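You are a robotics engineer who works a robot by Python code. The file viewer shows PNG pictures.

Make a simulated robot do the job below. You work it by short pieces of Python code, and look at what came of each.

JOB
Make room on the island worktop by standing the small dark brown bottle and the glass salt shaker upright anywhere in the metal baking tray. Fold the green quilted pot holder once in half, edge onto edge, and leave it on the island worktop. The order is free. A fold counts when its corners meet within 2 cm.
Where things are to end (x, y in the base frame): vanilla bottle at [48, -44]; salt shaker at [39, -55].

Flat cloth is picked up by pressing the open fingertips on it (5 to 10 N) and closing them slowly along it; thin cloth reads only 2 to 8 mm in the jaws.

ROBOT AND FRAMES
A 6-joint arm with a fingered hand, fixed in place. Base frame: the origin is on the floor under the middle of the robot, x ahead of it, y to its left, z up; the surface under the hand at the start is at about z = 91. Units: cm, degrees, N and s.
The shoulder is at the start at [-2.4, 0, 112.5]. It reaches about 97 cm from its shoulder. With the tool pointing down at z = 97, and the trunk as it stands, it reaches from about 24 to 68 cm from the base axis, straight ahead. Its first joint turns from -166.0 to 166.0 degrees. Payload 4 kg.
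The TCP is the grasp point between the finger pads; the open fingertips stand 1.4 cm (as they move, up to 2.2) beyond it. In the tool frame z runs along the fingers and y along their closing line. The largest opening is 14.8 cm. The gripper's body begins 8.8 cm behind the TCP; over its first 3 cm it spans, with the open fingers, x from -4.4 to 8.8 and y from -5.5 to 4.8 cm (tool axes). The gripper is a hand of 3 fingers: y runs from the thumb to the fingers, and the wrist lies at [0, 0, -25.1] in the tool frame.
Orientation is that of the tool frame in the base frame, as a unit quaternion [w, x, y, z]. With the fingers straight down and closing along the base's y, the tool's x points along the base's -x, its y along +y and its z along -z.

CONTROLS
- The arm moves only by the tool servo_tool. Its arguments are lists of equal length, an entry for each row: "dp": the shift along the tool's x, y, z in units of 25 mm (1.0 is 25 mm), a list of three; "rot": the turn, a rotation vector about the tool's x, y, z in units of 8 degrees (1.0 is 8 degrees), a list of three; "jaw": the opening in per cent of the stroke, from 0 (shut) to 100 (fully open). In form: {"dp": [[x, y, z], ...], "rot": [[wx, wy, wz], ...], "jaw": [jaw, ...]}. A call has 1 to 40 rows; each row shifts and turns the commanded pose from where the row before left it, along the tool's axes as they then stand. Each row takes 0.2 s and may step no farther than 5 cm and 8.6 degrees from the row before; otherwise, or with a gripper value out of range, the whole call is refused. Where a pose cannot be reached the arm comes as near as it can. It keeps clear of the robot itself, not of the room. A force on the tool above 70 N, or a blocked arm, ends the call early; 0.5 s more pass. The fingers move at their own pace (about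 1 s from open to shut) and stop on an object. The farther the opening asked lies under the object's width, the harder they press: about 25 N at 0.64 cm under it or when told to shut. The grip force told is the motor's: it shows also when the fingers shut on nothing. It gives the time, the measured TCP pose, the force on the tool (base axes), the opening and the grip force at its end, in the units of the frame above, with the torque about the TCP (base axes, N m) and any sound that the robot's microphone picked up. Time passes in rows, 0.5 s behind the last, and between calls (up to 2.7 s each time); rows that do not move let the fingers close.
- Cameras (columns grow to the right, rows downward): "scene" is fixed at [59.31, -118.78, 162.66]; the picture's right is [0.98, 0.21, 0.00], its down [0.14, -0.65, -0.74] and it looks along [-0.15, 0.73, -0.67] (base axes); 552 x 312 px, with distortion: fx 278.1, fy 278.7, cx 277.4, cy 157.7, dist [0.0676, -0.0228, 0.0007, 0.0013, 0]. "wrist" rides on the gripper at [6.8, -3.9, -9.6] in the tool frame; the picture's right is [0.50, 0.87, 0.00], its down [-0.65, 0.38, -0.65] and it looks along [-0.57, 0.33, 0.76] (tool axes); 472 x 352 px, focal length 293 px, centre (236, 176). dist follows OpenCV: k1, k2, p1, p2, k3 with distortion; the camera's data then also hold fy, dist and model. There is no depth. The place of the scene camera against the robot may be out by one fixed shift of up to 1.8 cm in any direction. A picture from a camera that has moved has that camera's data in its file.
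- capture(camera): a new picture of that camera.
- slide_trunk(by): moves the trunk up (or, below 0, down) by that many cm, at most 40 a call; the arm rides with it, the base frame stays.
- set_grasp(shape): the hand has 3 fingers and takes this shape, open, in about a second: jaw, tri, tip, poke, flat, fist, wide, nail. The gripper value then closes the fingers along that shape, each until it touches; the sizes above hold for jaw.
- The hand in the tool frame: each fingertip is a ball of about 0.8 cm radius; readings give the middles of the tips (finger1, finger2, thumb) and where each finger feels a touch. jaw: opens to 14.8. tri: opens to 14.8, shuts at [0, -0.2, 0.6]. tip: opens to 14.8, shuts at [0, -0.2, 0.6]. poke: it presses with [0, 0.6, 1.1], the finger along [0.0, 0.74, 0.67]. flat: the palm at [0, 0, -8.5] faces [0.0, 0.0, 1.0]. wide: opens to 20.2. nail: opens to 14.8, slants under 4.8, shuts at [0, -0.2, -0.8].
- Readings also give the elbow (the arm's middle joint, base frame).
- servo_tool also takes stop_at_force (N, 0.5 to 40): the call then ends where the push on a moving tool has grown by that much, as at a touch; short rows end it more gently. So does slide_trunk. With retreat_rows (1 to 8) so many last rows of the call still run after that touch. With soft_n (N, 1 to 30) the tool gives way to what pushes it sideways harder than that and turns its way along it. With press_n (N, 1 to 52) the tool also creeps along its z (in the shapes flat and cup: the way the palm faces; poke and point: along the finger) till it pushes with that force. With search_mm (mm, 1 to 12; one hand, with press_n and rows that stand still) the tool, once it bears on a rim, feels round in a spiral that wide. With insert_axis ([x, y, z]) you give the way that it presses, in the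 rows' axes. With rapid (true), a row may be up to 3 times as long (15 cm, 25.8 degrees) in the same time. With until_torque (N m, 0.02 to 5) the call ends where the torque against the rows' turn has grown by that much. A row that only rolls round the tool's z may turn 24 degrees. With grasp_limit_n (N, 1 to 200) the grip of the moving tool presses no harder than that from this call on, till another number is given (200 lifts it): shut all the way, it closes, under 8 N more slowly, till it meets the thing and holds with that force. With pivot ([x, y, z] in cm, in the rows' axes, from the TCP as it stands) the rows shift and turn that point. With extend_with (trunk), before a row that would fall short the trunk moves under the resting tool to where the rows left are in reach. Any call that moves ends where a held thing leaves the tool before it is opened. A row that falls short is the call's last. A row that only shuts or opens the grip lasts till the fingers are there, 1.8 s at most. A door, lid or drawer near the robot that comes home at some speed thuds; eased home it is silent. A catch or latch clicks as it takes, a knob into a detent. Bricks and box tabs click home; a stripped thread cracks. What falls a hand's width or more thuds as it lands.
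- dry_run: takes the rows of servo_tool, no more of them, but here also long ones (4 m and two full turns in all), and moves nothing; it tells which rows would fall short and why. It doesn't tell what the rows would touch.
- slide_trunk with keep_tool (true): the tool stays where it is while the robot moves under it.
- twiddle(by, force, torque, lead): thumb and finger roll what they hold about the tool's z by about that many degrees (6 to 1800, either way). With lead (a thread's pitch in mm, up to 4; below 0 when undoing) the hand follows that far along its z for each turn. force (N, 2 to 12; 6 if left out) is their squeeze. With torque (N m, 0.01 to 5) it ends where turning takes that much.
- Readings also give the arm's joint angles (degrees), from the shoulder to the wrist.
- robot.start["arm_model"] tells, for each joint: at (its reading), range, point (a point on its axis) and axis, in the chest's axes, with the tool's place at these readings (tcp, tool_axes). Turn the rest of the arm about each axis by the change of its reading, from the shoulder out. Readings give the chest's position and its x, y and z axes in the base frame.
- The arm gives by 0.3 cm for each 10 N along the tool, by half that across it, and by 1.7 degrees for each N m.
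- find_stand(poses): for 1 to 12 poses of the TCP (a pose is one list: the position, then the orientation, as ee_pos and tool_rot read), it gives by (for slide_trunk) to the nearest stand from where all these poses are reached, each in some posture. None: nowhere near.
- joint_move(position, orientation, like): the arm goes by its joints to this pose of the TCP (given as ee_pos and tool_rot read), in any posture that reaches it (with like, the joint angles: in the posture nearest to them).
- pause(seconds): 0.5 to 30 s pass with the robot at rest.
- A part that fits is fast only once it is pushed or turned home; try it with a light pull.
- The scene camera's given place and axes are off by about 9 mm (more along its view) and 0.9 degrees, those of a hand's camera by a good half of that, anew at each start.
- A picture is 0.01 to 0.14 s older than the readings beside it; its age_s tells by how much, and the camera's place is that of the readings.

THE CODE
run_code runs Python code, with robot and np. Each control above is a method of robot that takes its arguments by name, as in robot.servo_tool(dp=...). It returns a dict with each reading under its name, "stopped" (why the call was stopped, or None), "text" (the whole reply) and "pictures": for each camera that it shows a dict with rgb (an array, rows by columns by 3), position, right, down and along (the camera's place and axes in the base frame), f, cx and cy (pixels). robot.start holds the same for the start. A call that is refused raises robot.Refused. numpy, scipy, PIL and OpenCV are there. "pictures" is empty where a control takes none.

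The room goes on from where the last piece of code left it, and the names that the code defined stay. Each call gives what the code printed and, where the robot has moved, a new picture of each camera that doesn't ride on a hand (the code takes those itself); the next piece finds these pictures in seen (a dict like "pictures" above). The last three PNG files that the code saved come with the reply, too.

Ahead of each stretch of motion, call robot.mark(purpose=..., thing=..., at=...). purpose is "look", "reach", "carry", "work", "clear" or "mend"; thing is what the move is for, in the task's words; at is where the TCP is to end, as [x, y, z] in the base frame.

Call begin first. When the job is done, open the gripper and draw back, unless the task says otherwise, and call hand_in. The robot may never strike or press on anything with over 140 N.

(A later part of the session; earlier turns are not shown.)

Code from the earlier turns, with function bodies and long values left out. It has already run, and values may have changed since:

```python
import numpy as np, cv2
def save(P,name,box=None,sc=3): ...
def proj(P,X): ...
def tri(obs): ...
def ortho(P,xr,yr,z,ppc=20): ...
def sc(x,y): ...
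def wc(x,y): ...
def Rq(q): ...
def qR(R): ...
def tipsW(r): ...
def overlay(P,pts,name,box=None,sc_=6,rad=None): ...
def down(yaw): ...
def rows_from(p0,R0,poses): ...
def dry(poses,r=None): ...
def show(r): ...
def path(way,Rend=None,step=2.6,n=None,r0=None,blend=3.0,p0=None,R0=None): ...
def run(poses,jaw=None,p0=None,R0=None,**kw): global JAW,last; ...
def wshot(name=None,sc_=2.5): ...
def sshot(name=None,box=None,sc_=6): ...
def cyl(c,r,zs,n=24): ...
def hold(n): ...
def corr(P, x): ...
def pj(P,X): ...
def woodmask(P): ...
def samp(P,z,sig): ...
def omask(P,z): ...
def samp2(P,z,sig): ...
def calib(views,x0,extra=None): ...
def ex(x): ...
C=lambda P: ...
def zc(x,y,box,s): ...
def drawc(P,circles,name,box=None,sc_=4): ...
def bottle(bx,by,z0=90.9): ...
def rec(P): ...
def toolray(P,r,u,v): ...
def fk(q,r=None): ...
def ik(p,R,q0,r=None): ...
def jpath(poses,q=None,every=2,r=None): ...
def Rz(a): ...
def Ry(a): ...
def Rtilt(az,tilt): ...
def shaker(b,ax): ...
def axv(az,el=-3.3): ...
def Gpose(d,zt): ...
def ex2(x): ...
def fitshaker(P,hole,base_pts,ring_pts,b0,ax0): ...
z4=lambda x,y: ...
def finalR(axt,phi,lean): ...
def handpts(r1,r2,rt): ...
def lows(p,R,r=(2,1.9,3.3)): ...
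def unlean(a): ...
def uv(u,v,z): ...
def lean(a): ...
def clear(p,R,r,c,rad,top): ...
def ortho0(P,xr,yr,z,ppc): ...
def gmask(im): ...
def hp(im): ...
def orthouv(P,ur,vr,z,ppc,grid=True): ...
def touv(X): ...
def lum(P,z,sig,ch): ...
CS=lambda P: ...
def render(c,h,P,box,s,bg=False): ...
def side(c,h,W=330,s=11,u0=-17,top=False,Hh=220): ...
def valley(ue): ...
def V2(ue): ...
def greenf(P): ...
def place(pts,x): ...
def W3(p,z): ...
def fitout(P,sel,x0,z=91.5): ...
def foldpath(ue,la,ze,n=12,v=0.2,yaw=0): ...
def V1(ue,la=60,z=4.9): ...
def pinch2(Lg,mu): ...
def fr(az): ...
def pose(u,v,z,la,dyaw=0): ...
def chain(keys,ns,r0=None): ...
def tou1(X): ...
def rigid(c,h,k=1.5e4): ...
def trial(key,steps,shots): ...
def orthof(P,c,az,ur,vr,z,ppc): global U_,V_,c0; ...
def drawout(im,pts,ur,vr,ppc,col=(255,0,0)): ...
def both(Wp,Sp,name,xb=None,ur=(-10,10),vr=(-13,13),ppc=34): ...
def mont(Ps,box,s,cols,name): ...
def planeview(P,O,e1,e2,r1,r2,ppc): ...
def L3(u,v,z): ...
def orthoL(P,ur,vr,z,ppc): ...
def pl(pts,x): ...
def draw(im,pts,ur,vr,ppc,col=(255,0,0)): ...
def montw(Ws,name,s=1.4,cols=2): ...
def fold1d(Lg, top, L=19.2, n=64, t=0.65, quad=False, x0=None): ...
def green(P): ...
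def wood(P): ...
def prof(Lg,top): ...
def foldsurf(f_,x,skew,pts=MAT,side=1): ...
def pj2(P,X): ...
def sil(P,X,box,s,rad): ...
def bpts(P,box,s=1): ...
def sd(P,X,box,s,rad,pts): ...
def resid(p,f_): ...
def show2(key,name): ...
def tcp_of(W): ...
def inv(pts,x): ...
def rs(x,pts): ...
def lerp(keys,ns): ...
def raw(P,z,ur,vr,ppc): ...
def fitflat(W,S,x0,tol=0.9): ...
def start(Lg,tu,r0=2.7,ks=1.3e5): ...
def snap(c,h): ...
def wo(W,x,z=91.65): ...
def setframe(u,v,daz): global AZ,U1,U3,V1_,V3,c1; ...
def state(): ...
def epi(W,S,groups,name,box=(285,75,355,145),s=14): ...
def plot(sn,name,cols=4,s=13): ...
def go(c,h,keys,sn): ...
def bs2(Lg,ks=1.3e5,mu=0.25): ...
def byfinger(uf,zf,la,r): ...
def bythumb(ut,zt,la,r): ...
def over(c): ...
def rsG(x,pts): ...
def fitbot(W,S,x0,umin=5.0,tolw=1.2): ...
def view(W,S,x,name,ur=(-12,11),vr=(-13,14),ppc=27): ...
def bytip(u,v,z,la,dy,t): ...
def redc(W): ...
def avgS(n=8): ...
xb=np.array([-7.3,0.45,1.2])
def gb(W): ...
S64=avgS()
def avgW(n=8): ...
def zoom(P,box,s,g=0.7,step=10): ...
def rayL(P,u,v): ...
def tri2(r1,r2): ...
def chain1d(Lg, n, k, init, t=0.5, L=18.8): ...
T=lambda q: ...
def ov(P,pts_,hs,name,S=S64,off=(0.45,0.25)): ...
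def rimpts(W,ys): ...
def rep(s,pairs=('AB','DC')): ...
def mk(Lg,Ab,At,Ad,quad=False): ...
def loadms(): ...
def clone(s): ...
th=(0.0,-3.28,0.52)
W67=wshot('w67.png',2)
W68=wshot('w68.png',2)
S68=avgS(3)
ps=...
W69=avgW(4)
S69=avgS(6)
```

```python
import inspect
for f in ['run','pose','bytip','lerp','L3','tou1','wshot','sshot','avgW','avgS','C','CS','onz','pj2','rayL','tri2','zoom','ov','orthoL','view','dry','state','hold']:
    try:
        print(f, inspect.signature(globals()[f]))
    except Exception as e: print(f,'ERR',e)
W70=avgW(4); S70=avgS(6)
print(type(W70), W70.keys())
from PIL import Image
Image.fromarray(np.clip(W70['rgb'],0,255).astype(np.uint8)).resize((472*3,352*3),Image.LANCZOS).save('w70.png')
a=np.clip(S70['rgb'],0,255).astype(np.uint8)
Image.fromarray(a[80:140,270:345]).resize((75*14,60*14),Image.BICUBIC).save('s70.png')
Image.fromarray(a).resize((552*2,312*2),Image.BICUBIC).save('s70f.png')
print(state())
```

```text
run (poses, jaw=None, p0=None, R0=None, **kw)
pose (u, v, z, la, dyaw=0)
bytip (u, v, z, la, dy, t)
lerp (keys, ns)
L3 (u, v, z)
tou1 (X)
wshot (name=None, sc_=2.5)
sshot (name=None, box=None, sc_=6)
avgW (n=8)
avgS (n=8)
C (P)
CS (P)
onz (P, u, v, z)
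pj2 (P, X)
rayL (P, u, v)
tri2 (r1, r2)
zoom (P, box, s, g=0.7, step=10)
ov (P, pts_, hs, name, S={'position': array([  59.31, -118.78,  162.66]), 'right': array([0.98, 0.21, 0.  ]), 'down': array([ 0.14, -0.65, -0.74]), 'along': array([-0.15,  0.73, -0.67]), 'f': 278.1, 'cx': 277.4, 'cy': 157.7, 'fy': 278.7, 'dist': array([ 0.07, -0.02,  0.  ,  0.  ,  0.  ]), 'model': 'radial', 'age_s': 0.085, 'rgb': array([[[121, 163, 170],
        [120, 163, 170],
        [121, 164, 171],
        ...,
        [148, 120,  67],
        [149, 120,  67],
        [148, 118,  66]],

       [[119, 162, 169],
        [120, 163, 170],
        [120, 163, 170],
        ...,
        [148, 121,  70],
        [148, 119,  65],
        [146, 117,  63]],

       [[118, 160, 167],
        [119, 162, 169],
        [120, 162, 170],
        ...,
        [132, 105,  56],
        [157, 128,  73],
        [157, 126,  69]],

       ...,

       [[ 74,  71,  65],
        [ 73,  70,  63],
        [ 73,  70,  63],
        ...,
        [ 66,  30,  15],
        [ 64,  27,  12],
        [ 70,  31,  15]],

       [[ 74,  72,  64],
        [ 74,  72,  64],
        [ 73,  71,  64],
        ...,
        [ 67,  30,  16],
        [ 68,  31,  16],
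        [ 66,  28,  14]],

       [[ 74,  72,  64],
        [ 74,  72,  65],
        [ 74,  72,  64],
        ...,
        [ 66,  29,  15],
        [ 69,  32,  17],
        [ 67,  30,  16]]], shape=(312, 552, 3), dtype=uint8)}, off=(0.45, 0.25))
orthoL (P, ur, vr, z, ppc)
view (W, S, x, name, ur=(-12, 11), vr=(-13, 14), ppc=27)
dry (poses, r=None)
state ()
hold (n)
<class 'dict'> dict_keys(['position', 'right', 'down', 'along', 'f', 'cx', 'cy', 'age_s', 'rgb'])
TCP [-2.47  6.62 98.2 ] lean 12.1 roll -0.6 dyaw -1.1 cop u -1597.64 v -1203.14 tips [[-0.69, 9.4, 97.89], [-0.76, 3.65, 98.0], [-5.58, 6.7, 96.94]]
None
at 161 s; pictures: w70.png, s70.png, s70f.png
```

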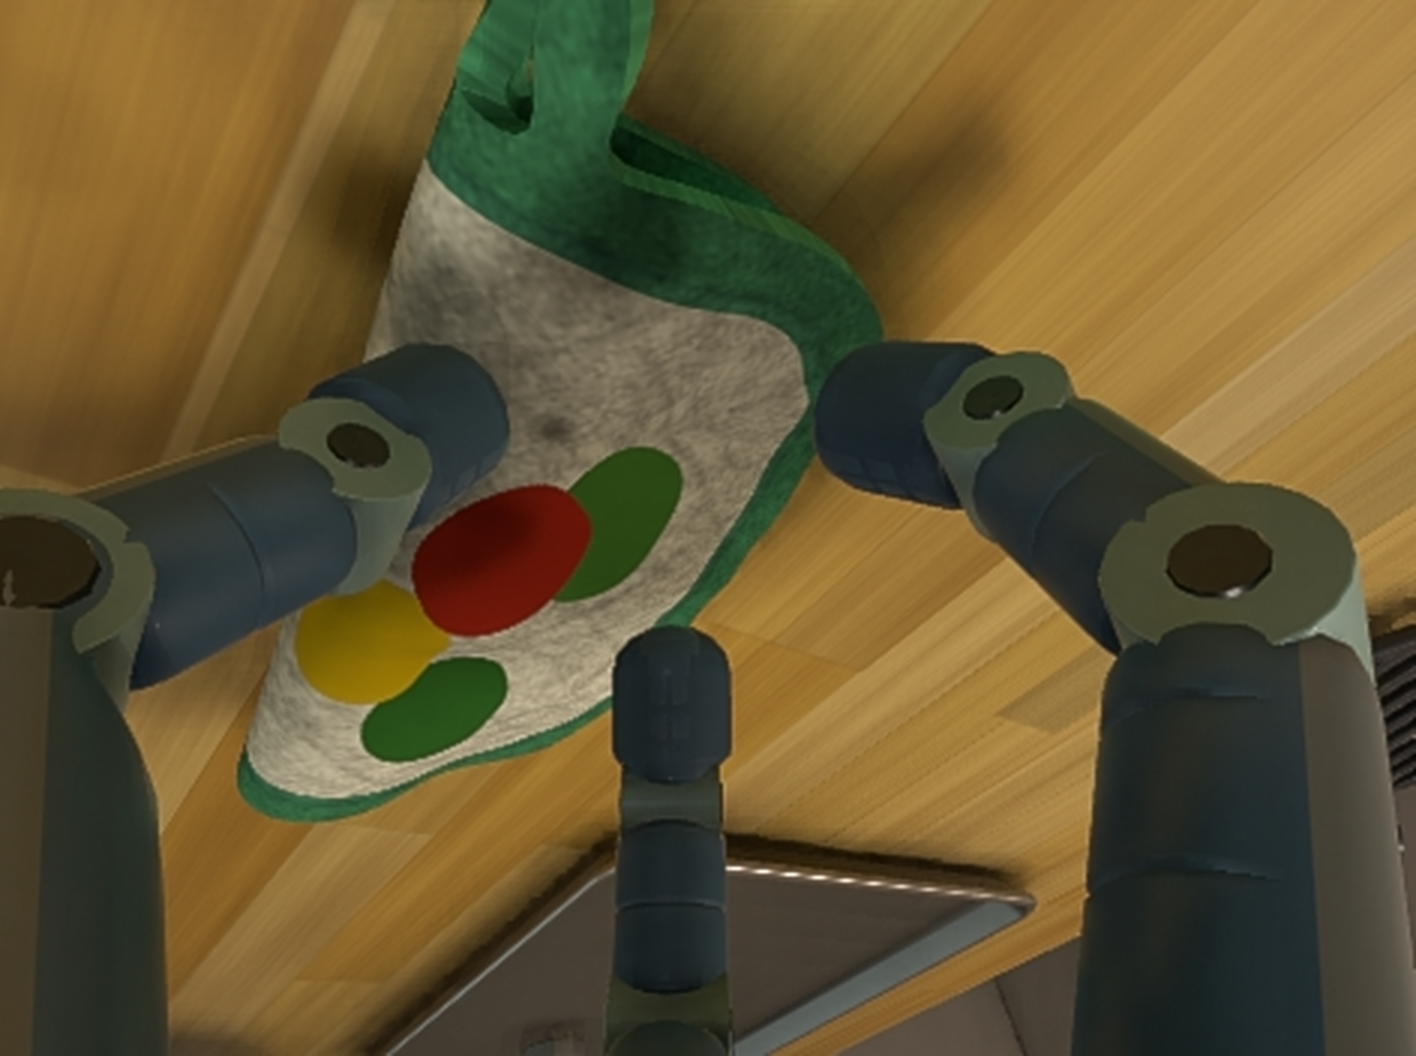

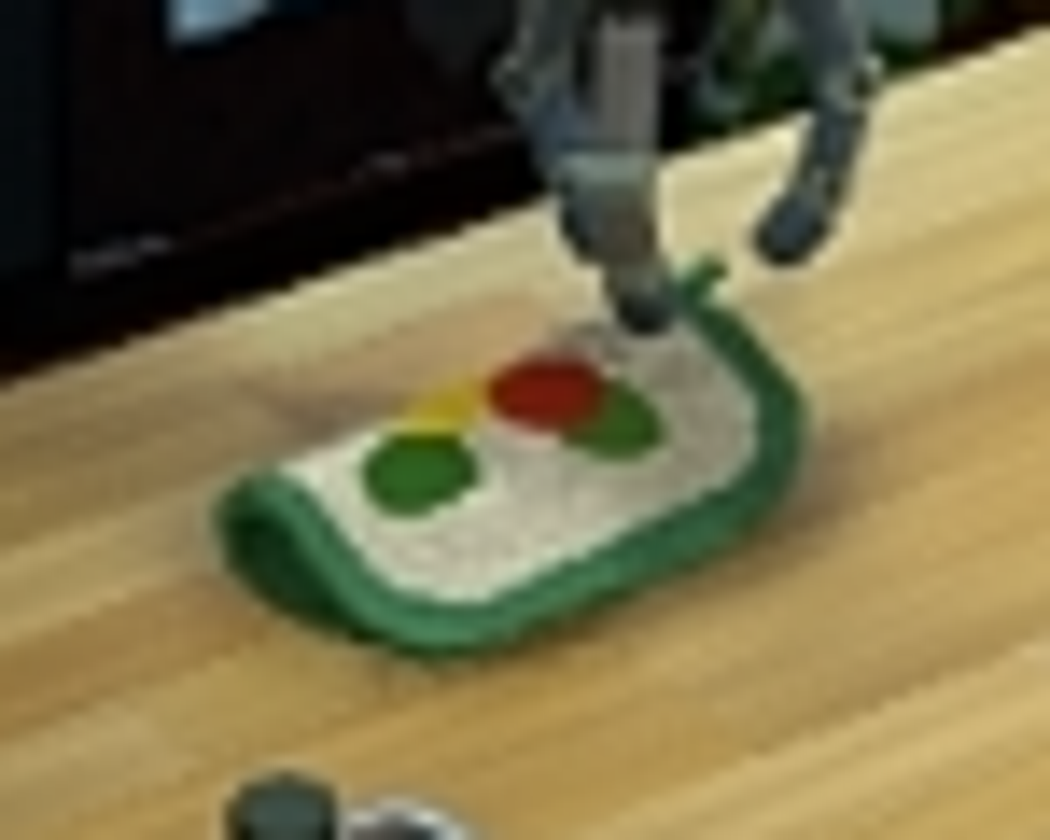

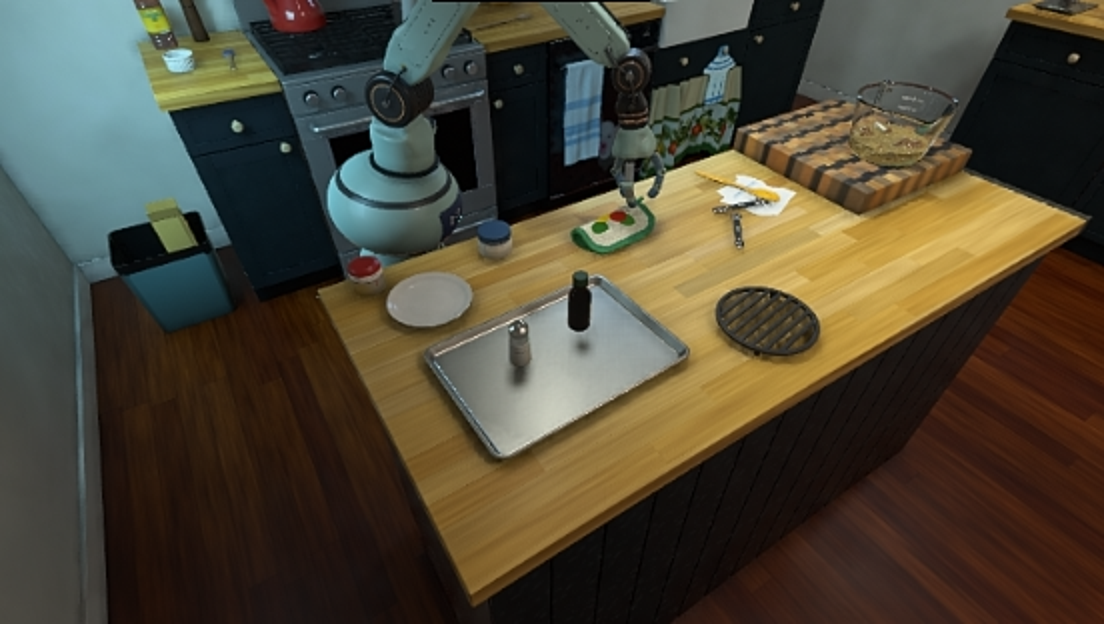

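```python
Pw=C(W70); Ps=CS(S70)
from PIL import ImageDraw
# blob centroids in both
def cen(img,mask):
    ys,xs=np.nonzero(mask); return xs.mean(),ys.mean(),len(xs)
print(rayL(Pw,200,150))
print(tou1(Pw['position']), tou1(Ps['position']))
off=np.array([0.45,0.25])
def Wp(x,y): return ((x+0.5)/3-0.5,(y+0.5)/3-0.5)
def Sp(x,y): return ((x+0.5)/14-0.5+270,(y+0.5)/14-0.5+80)
pairs={'red':((502,560),(545,394)),'greenA':((434,709),(419,473)),'greenD tip':((668,455),(662,428)),
       'panelD':((795,345),(758,440))}
for k,(w,s_) in pairs.items():
    for sg in (1,-1,0):
        sp=np.array(Sp(*s_))+sg*off
        print(k,sg,tri2(rayL(Pw,*Wp(*w)),rayL(Ps,*sp)))
Z=zoom(Pw,(130,10,310,150),7); print(type(Z))
```

```text
(array([ -8.02,  14.62, 106.77]), array([ 0.34, -0.56, -0.75]))
[[ -8.02  14.62 106.77]] [[ 68.51 -79.09 162.06]]
red 1 (array([-2.96,  2.06,  3.21]), np.float64(0.5021426004481779))
red -1 (array([-3.16,  2.  ,  3.31]), np.float64(0.047163031490126926))
red 0 (array([-3.06,  2.03,  3.26]), np.float64(0.2746760666672477))
greenA 1 (array([-2.65, -3.79,  2.95]), np.float64(0.43656408272677155))
greenA -1 (array([-2.84, -3.88,  3.03]), np.float64(0.014104791864424534))
greenA 0 (array([-2.74, -3.84,  2.99]), np.float64(0.21123137721829605))
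greenD tip 1 (array([-0.31,  4.85,  1.98]), np.float64(0.47512599253339266))
greenD tip -1 (array([-0.55,  4.81,  2.12]), np.float64(0.0458406800630749))
greenD tip 0 (array([-0.43,  4.83,  2.05]), np.float64(0.2605305224047666))
panelD 1 (array([1.36, 7.75, 1.05]), np.float64(0.438148312994484))
panelD -1 (array([1.09, 7.71, 1.22]), np.float64(0.04226608357981024))
panelD 0 (array([1.22, 7.73, 1.13]), np.float64(0.24025374688816656))
<class 'PIL.Image.Image'>
at 161 s; pictures: none, as the robot has not moved
```

```python
import cv2
from scipy import ndimage as ndi
def contours(P,box,s,fn,level=0):
    a=np.clip(P['rgb'],0,255).astype(np.float32)[box[1]:box[3],box[0]:box[2]]
    a=cv2.resize(a,None,fx=s,fy=s,interpolation=cv2.INTER_CUBIC)
    m=fn(a).astype(np.uint8)
    return a,m
aW=np.clip(W70['rgb'],0,255).astype(np.float32); aS=np.clip(S70['rgb'],0,255).astype(np.float32)
# manual points along the panel border in the wrist picture (3x px)
pw=[(430,165),(470,200),(520,237),(570,265),(620,288),(670,303),(720,312),(760,320),(790,342),(803,370),(807,400),(795,428),(770,462),(745,508),(715,555),(690,595),(665,623),(608,700),(550,728),(490,750),(430,772),(380,792),(330,799),(290,793),(258,773)]
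# scene panel border (14x px)
ps=[(680,318),(705,345),(730,375),(750,400),(759,425),(756,450),(740,472),(710,487),(660,507),(610,531),(560,558),(520,582),(480,598),(440,602),(405,595),(378,575),(352,540),(328,505),(305,480),(283,468)]
from scipy.interpolate import splprep,splev
tck,_=splprep(np.array(ps,float).T,s=20); cs=np.array(splev(np.linspace(0,1,300),tck)).T
rs=[rayL(Ps,*(np.array(Sp(*p))-off)) for p in cs]
for w in pw:
    r=rayL(Pw,*Wp(*w))
    res=[tri2(r,q) for q in rs]
    d=np.array([x[1] for x in res])
    idx=[i for i in range(1,len(d)-1) if d[i]<=d[i-1] and d[i]<=d[i+1] and d[i]<0.25]
    print(w,[(np.round(res[i][0],2).tolist(),round(d[i],2)) for i in idx if -0.5<res[i][0][2]<5])
zoom(Pw,(130,10,310,150),7).save('zw1.png'); zoom(Pw,(70,190,250,290),7).save('zw2.png'); zoom(Ps,(282,94,332,130),24).save('zs.png')
```

```text
(430, 165) []
(470, 200) []
(520, 237) []
(570, 265) []
(620, 288) []
(670, 303) [([-2.58, 8.48, 3.07], np.float64(0.01))]
(720, 312) [([-1.49, 8.47, 2.65], np.float64(0.02))]
(760, 320) [([-0.52, 8.42, 2.28], np.float64(0.01)), ([0.75, 7.35, -0.03], np.float64(0.02))]
(790, 342) [([0.45, 8.09, 2.0], np.float64(0.01)), ([1.17, 7.54, 0.83], np.float64(0.0))]
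(803, 370) [([1.17, 7.56, 1.85], np.float64(0.0)), ([1.36, 7.41, 1.56], np.float64(0.0))]
(807, 400) [([1.29, 7.24, 2.4], np.float64(0.01)), ([1.77, 6.87, 1.73], np.float64(0.0))]
(795, 428) [([0.87, 7.03, 3.22], np.float64(0.02)), ([2.09, 6.01, 1.52], np.float64(0.02))]
(770, 462) [([0.32, 6.62, 3.98], np.float64(0.03)), ([2.16, 4.87, 1.39], np.float64(0.02))]
(745, 508) [([-0.06, 6.03, 4.76], np.float64(0.01)), ([2.24, 3.54, 1.56], np.float64(0.01))]
(715, 555) [([2.21, 2.05, 1.76], np.float64(0.01))]
(690, 595) [([2.2, 0.65, 1.9], np.float64(0.03))]
(665, 623) [([2.13, -0.55, 1.88], np.float64(0.02))]
(608, 700) [([2.17, -4.26, 1.79], np.float64(0.02))]
(550, 728) [([1.3, -6.37, 1.5], np.float64(0.02))]
(490, 750) [([-0.17, -7.44, 1.76], np.float64(0.01))]
(430, 772) [([-1.83, -7.63, 2.52], np.float64(0.03))]
(380, 792) [([-3.17, -7.51, 3.31], np.float64(0.01))]
(330, 799) [([-4.42, -7.47, 3.65], np.float64(0.04))]
(290, 793) []
(258, 773) []
at 161 s; pictures: zw1.png, zw2.png, zs.png
```

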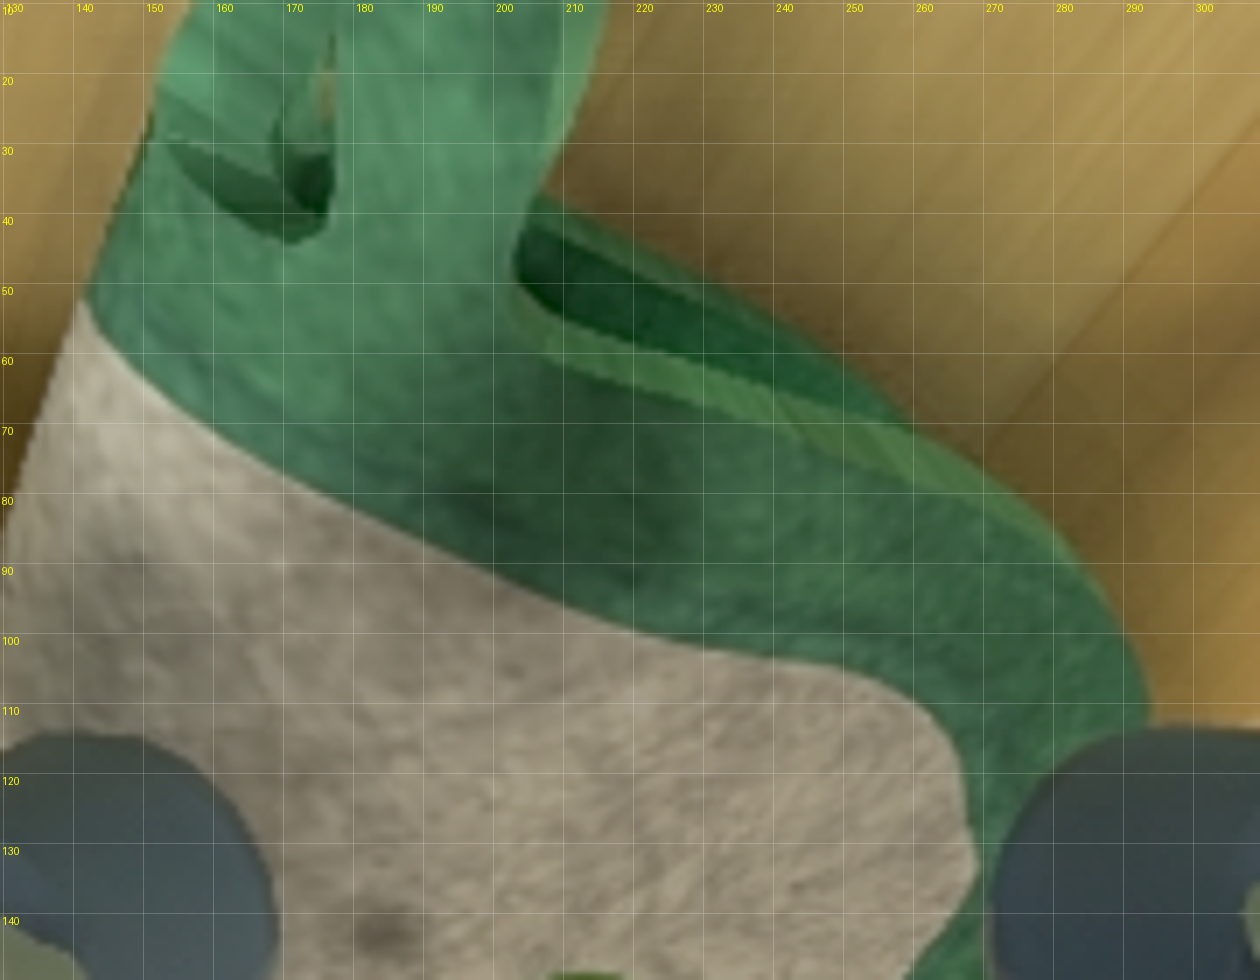

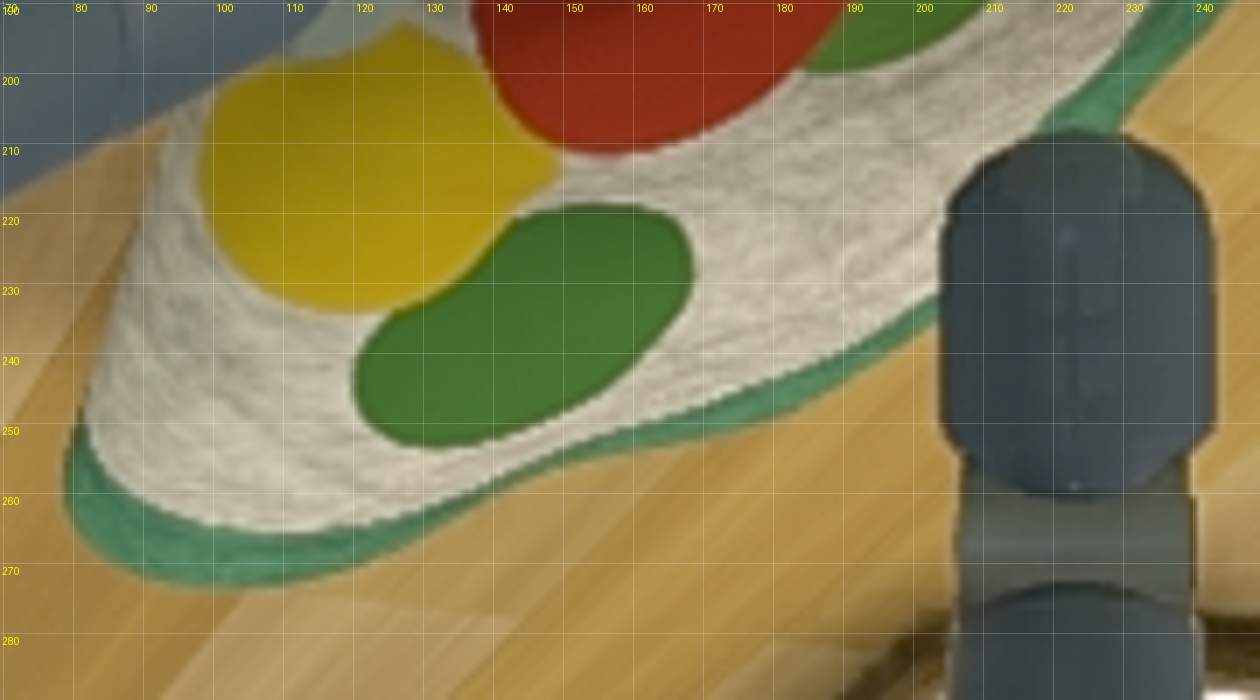

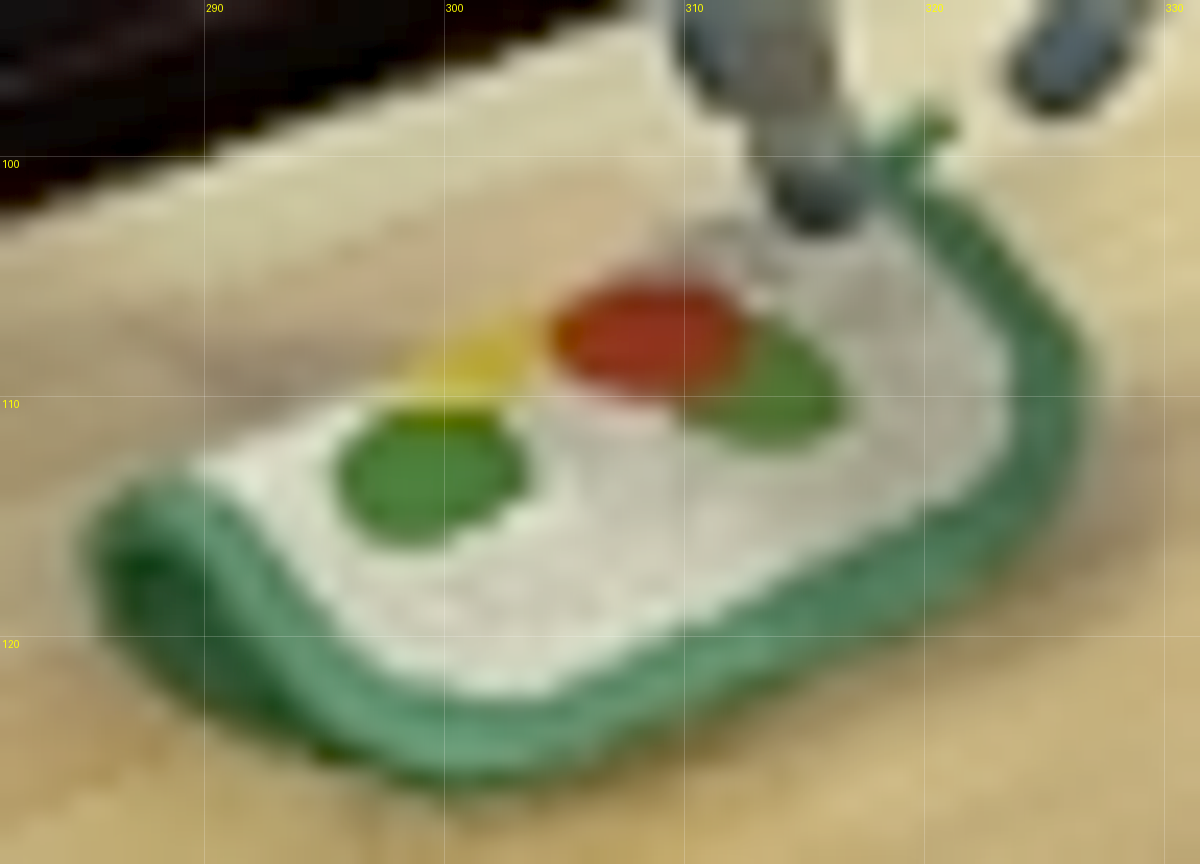

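```python
print(xb)
r=view(W70,S70,xb,'v70.png'); print(r)
def lz(P,px,h):
    o,d=rayL(P,*px); t=(91+h-o[2])/d[2]; return np.round((o+t*d)[:2],2)
print('bottom side edge, wrist (foot, h=0.1)',[lz(Pw,p,0.1).tolist() for p in [(206.5,37.5),(220,45),(235,53),(248,61),(258,70)]])
print('bottom side edge, wrist (rim, h=0.7)',[lz(Pw,p,0.7).tolist() for p in [(205,42),(220,49),(235,56),(248,63)]])
for h in (1.3,1.6,1.9):
    print('top rim',h,[lz(Pw,p,h).tolist() for p in [(240,72),(255,76),(268,81),(279,88),(288,98),(293,110)]])
print('scene bottom edge',[lz(Ps,np.array(p)-off,0.1).tolist() for p in [(286,120),(288,122),(291,123.8),(294,124.8),(297,125.8),(301,126.4)]])
for h in (0.7,1.0,1.3):
    print('scene front silhouette',h,[lz(Ps,np.array(p)-off,h).tolist() for p in [(297,125.3),(301,126.2),(305,125.3),(310,123),(316,120.3),(321,118.2),(324.5,115.2),(326.5,111),(326.5,108)]])
```

```text
[-7.3   0.45  1.2 ]
None
bottom side edge, wrist (foot, h=0.1) [[-3.81, 10.03], [-3.0, 9.99], [-2.05, 9.95], [-1.14, 9.86], [-0.32, 9.64]]
bottom side edge, wrist (rim, h=0.7) [[-3.95, 9.98], [-3.1, 9.98], [-2.2, 9.99], [-1.35, 9.94]]
top rim 1.3 [[-1.76, 9.52], [-0.88, 9.66], [-0.03, 9.7], [0.82, 9.6], [1.72, 9.27], [2.54, 8.71]]
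top rim 1.6 [[-1.89, 9.63], [-1.03, 9.76], [-0.2, 9.8], [0.63, 9.7], [1.52, 9.38], [2.32, 8.83]]
top rim 1.9 [[-2.02, 9.74], [-1.18, 9.86], [-0.37, 9.91], [0.45, 9.8], [1.32, 9.49], [2.1, 8.95]]
scene bottom edge [[-6.05, -8.84], [-4.35, -9.21], [-2.5, -9.13], [-1.11, -8.65], [0.27, -8.18], [1.71, -7.19]]
scene front silhouette 0.7 [[0.59, -8.53], [2.18, -7.69], [2.84, -5.94], [3.07, -3.11], [3.38, 0.33], [3.72, 3.17], [3.16, 6.09], [1.47, 9.32], [-0.21, 11.21]]
scene front silhouette 1.0 [[0.88, -8.83], [2.46, -8.0], [3.12, -6.25], [3.34, -3.43], [3.66, -0.01], [4.0, 2.82], [3.44, 5.73], [1.75, 8.94], [0.08, 10.83]]
scene front silhouette 1.3 [[1.17, -9.13], [2.74, -8.3], [3.4, -6.57], [3.62, -3.76], [3.93, -0.35], [4.28, 2.46], [3.72, 5.36], [2.04, 8.57], [0.37, 10.44]]
at 161 s; pictures: v70.png
```

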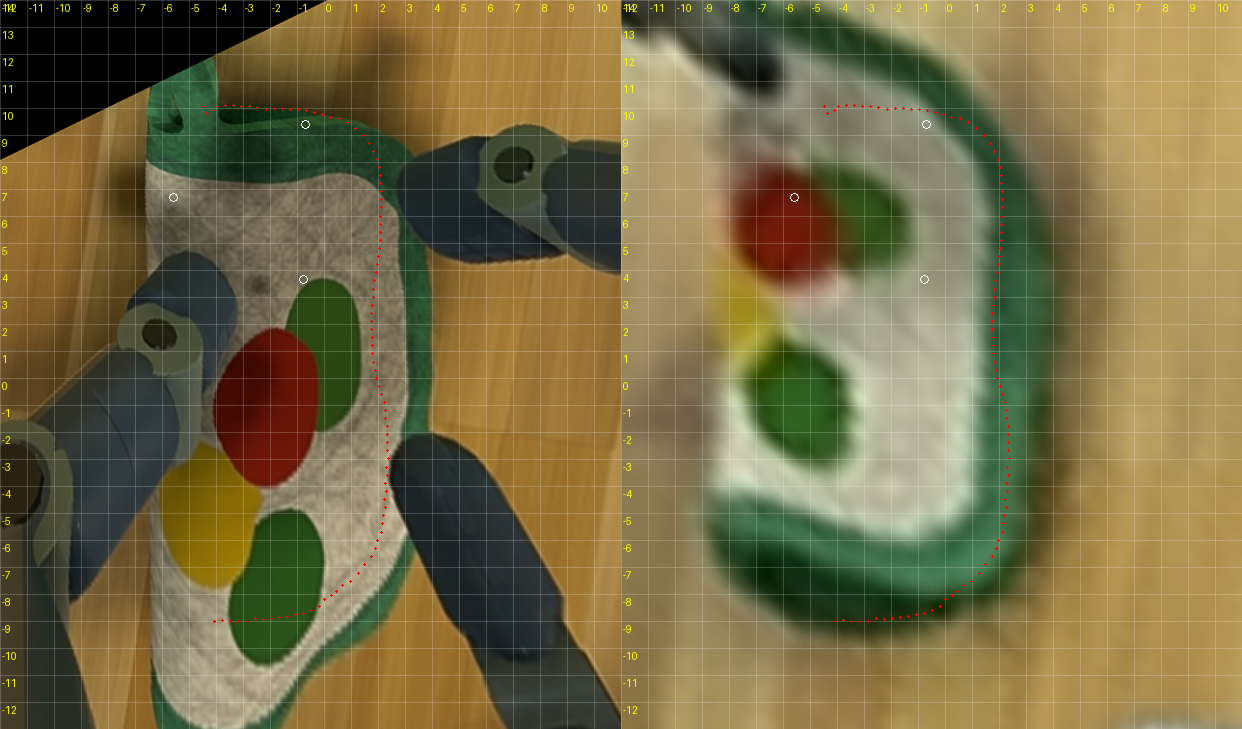

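```python
keys=[(-2.47,6.62,98.2,12,0),(-2.7,8.0,102.0,12,0),(-4,21,106,12,0)]
try:
    ks=lerp(keys,[3,7]); print(len(ks),ks[0],ks[-1])
except Exception as e:
    print('ERR',e)
import dis
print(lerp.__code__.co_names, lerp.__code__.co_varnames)
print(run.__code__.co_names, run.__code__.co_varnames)
print(pose(-4,21,106,12,0))
```

```text
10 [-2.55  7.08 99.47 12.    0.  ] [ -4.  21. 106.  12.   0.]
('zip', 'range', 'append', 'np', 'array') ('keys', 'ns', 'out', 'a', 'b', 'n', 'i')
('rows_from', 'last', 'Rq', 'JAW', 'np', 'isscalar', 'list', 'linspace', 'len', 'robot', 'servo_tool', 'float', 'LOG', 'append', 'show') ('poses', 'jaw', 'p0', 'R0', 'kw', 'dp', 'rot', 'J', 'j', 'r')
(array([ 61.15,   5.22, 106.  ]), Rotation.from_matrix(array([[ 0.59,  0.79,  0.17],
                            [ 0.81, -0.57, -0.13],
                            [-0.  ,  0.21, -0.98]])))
at 161 s; pictures: none, as the robot has not moved
```

```python
P_=[pose(*k) for k in ks]
print(dry(P_))
robot.mark(purpose='clear',thing='green quilted pot holder',at=[61.2,5.2,106.0])
r=run(P_,jaw=[34,34,34,45,58,72,86,100,100,100])
state()
W71=avgW(4); S71=avgS(6)
Image.fromarray(np.clip(W71['rgb'],0,255).astype(np.uint8)).resize((472*3,352*3),Image.LANCZOS).save('w71.png')
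a=np.clip(S71['rgb'],0,255).astype(np.uint8)
Image.fromarray(a[80:140,270:345]).resize((75*14,60*14),Image.BICUBIC).save('s71.png')
```

```text
every row is in reach
fingertips at the last pose, as now bent (base frame): [[64.3, 6.5, 105.9], [61.0, 1.9, 105.9], [58.8, 7.1, 104.9]]
{'stopped': None, 'time_s': 163.7, 'ee_pos': [61.34, 5.28, 106.11], 'tool_rot': [0.096, 0.886, 0.451, 0.049], 'ft_force': [0.1, 0.1, 0.3], 'torque': [0.0, 0.01, 0.01], 'finger_gap': 14.77, 'grasp_force': 0.1, 'fingertips': [[7.12, 4.08, 0.58], [-7.07, 4.07, 0.58], [-0.12, -8.31, 0.61]]}
{"joints allow a turn about the tool's z of": [120.0, -220.0]}
TCP [ -3.88  21.16 106.11] lean 12.4 roll 0.2 dyaw 0.9 cop u -2.66 v -2.01 tips [[0.11, 28.35, 106.42], [0.33, 14.16, 106.41], [-11.87, 20.91, 103.73]]
at 164 s; pictures: scene, w71.png, s71.png
```

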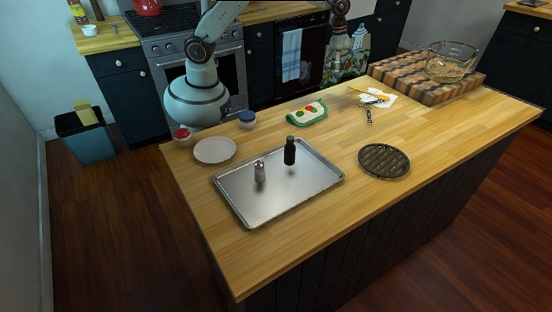

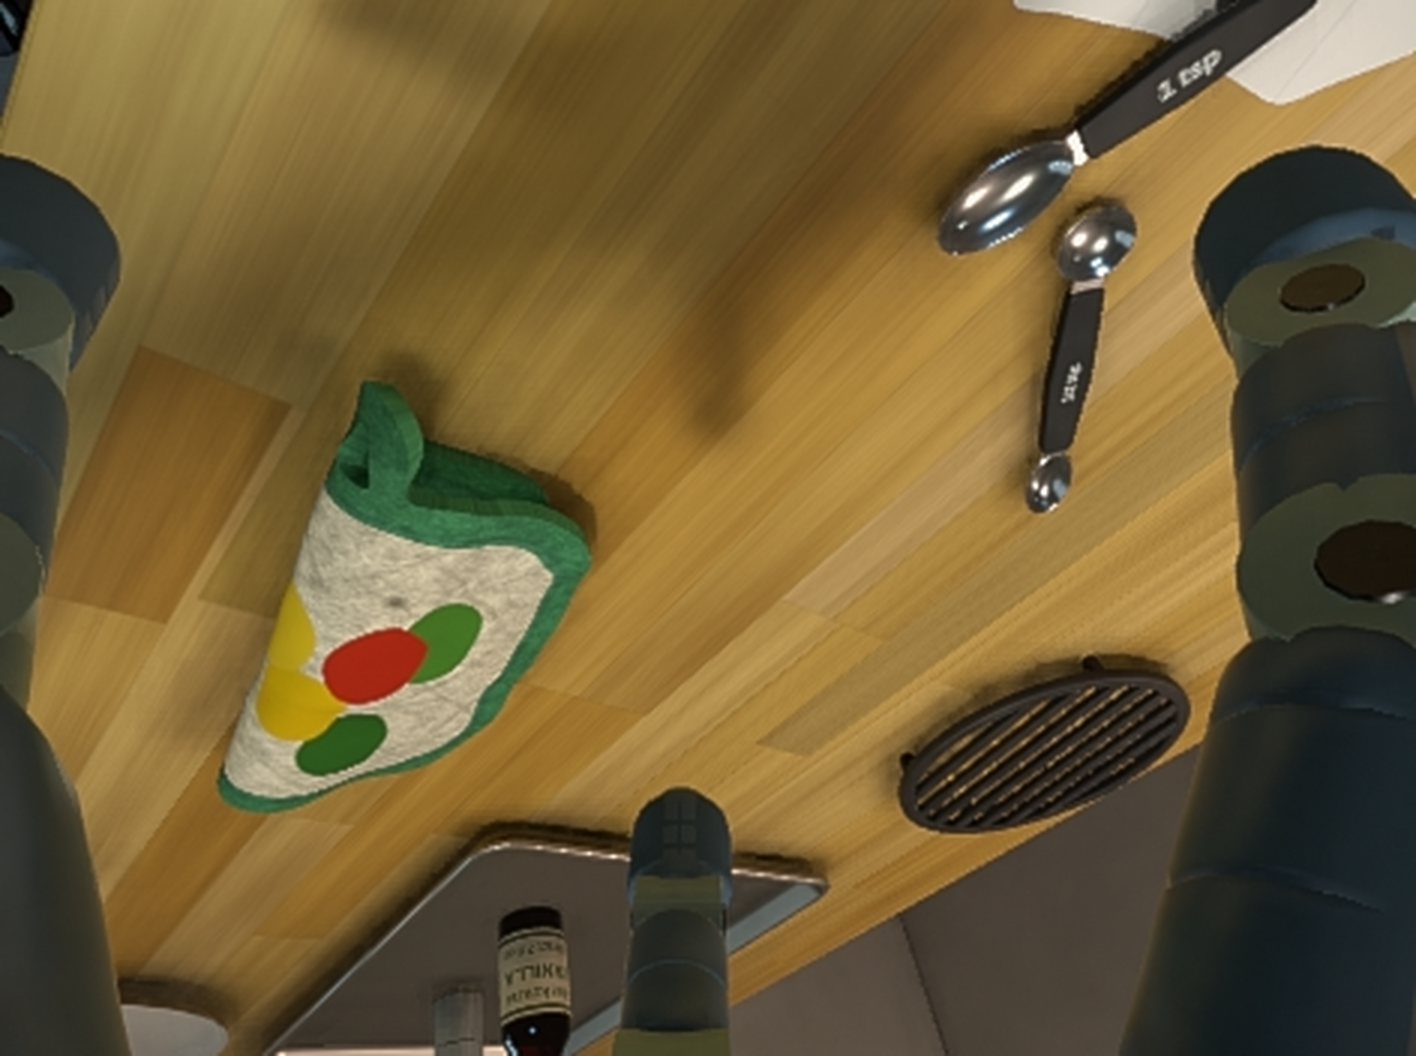

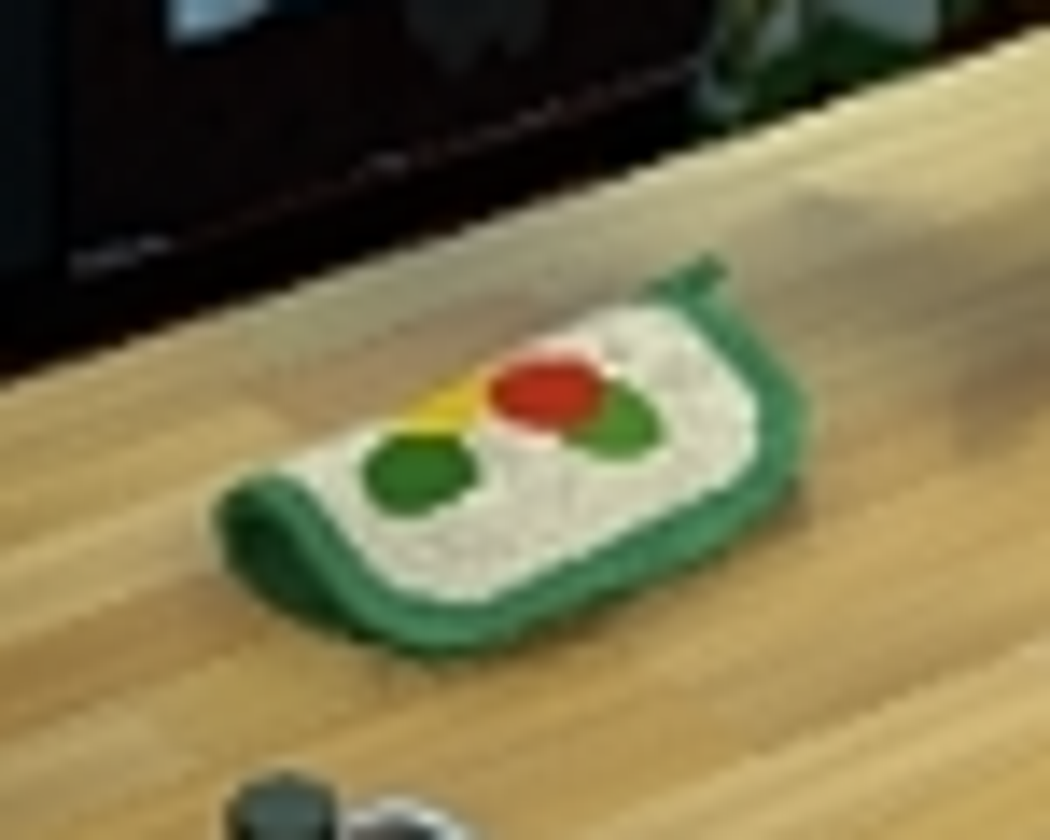

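```python
Pw2=C(W71); Ps2=CS(S71)
view(W71,S71,xb,'v71.png')
zoom(Pw2,(105,120,210,215),12).save('zw3.png')
print(tou1(Pw2['position']))
# check calibration with blob features
for k,(w2,w1) in {'red':((376,666),(502,560)),'greenA':((342,745),(434,709)),'spot':((397,602),(554,428))}.items():
    print(k,tri2(rayL(Pw2,*Wp(*w2)),rayL(Pw,*Wp(*w1))))
print('red ws',tri2(rayL(Pw2,*Wp(376,666)),rayL(Ps2,*(np.array(Sp(545,394))-off))))
zoom(Ps2,(205,125,350,235),8).save('tray.png')
print('scene diff in fold region',np.abs(S71['rgb'][105:128,283:322].astype(float)-S70['rgb'][105:128,283:322]).mean())
```

```text
[[ -9.68  28.75 114.59]]
red (array([-3.23,  2.15,  3.5 ]), np.float64(0.049472580285950536))
greenA (array([-2.86, -3.75,  3.13]), np.float64(0.01839693178326221))
spot (array([-3.51,  5.59,  3.38]), np.float64(0.018810572592628742))
red ws (array([-3.13,  1.96,  3.35]), np.float64(0.0572876156864503))
scene diff in fold region 17.42549238201412
at 164 s; pictures: v71.png, zw3.png, tray.png
```

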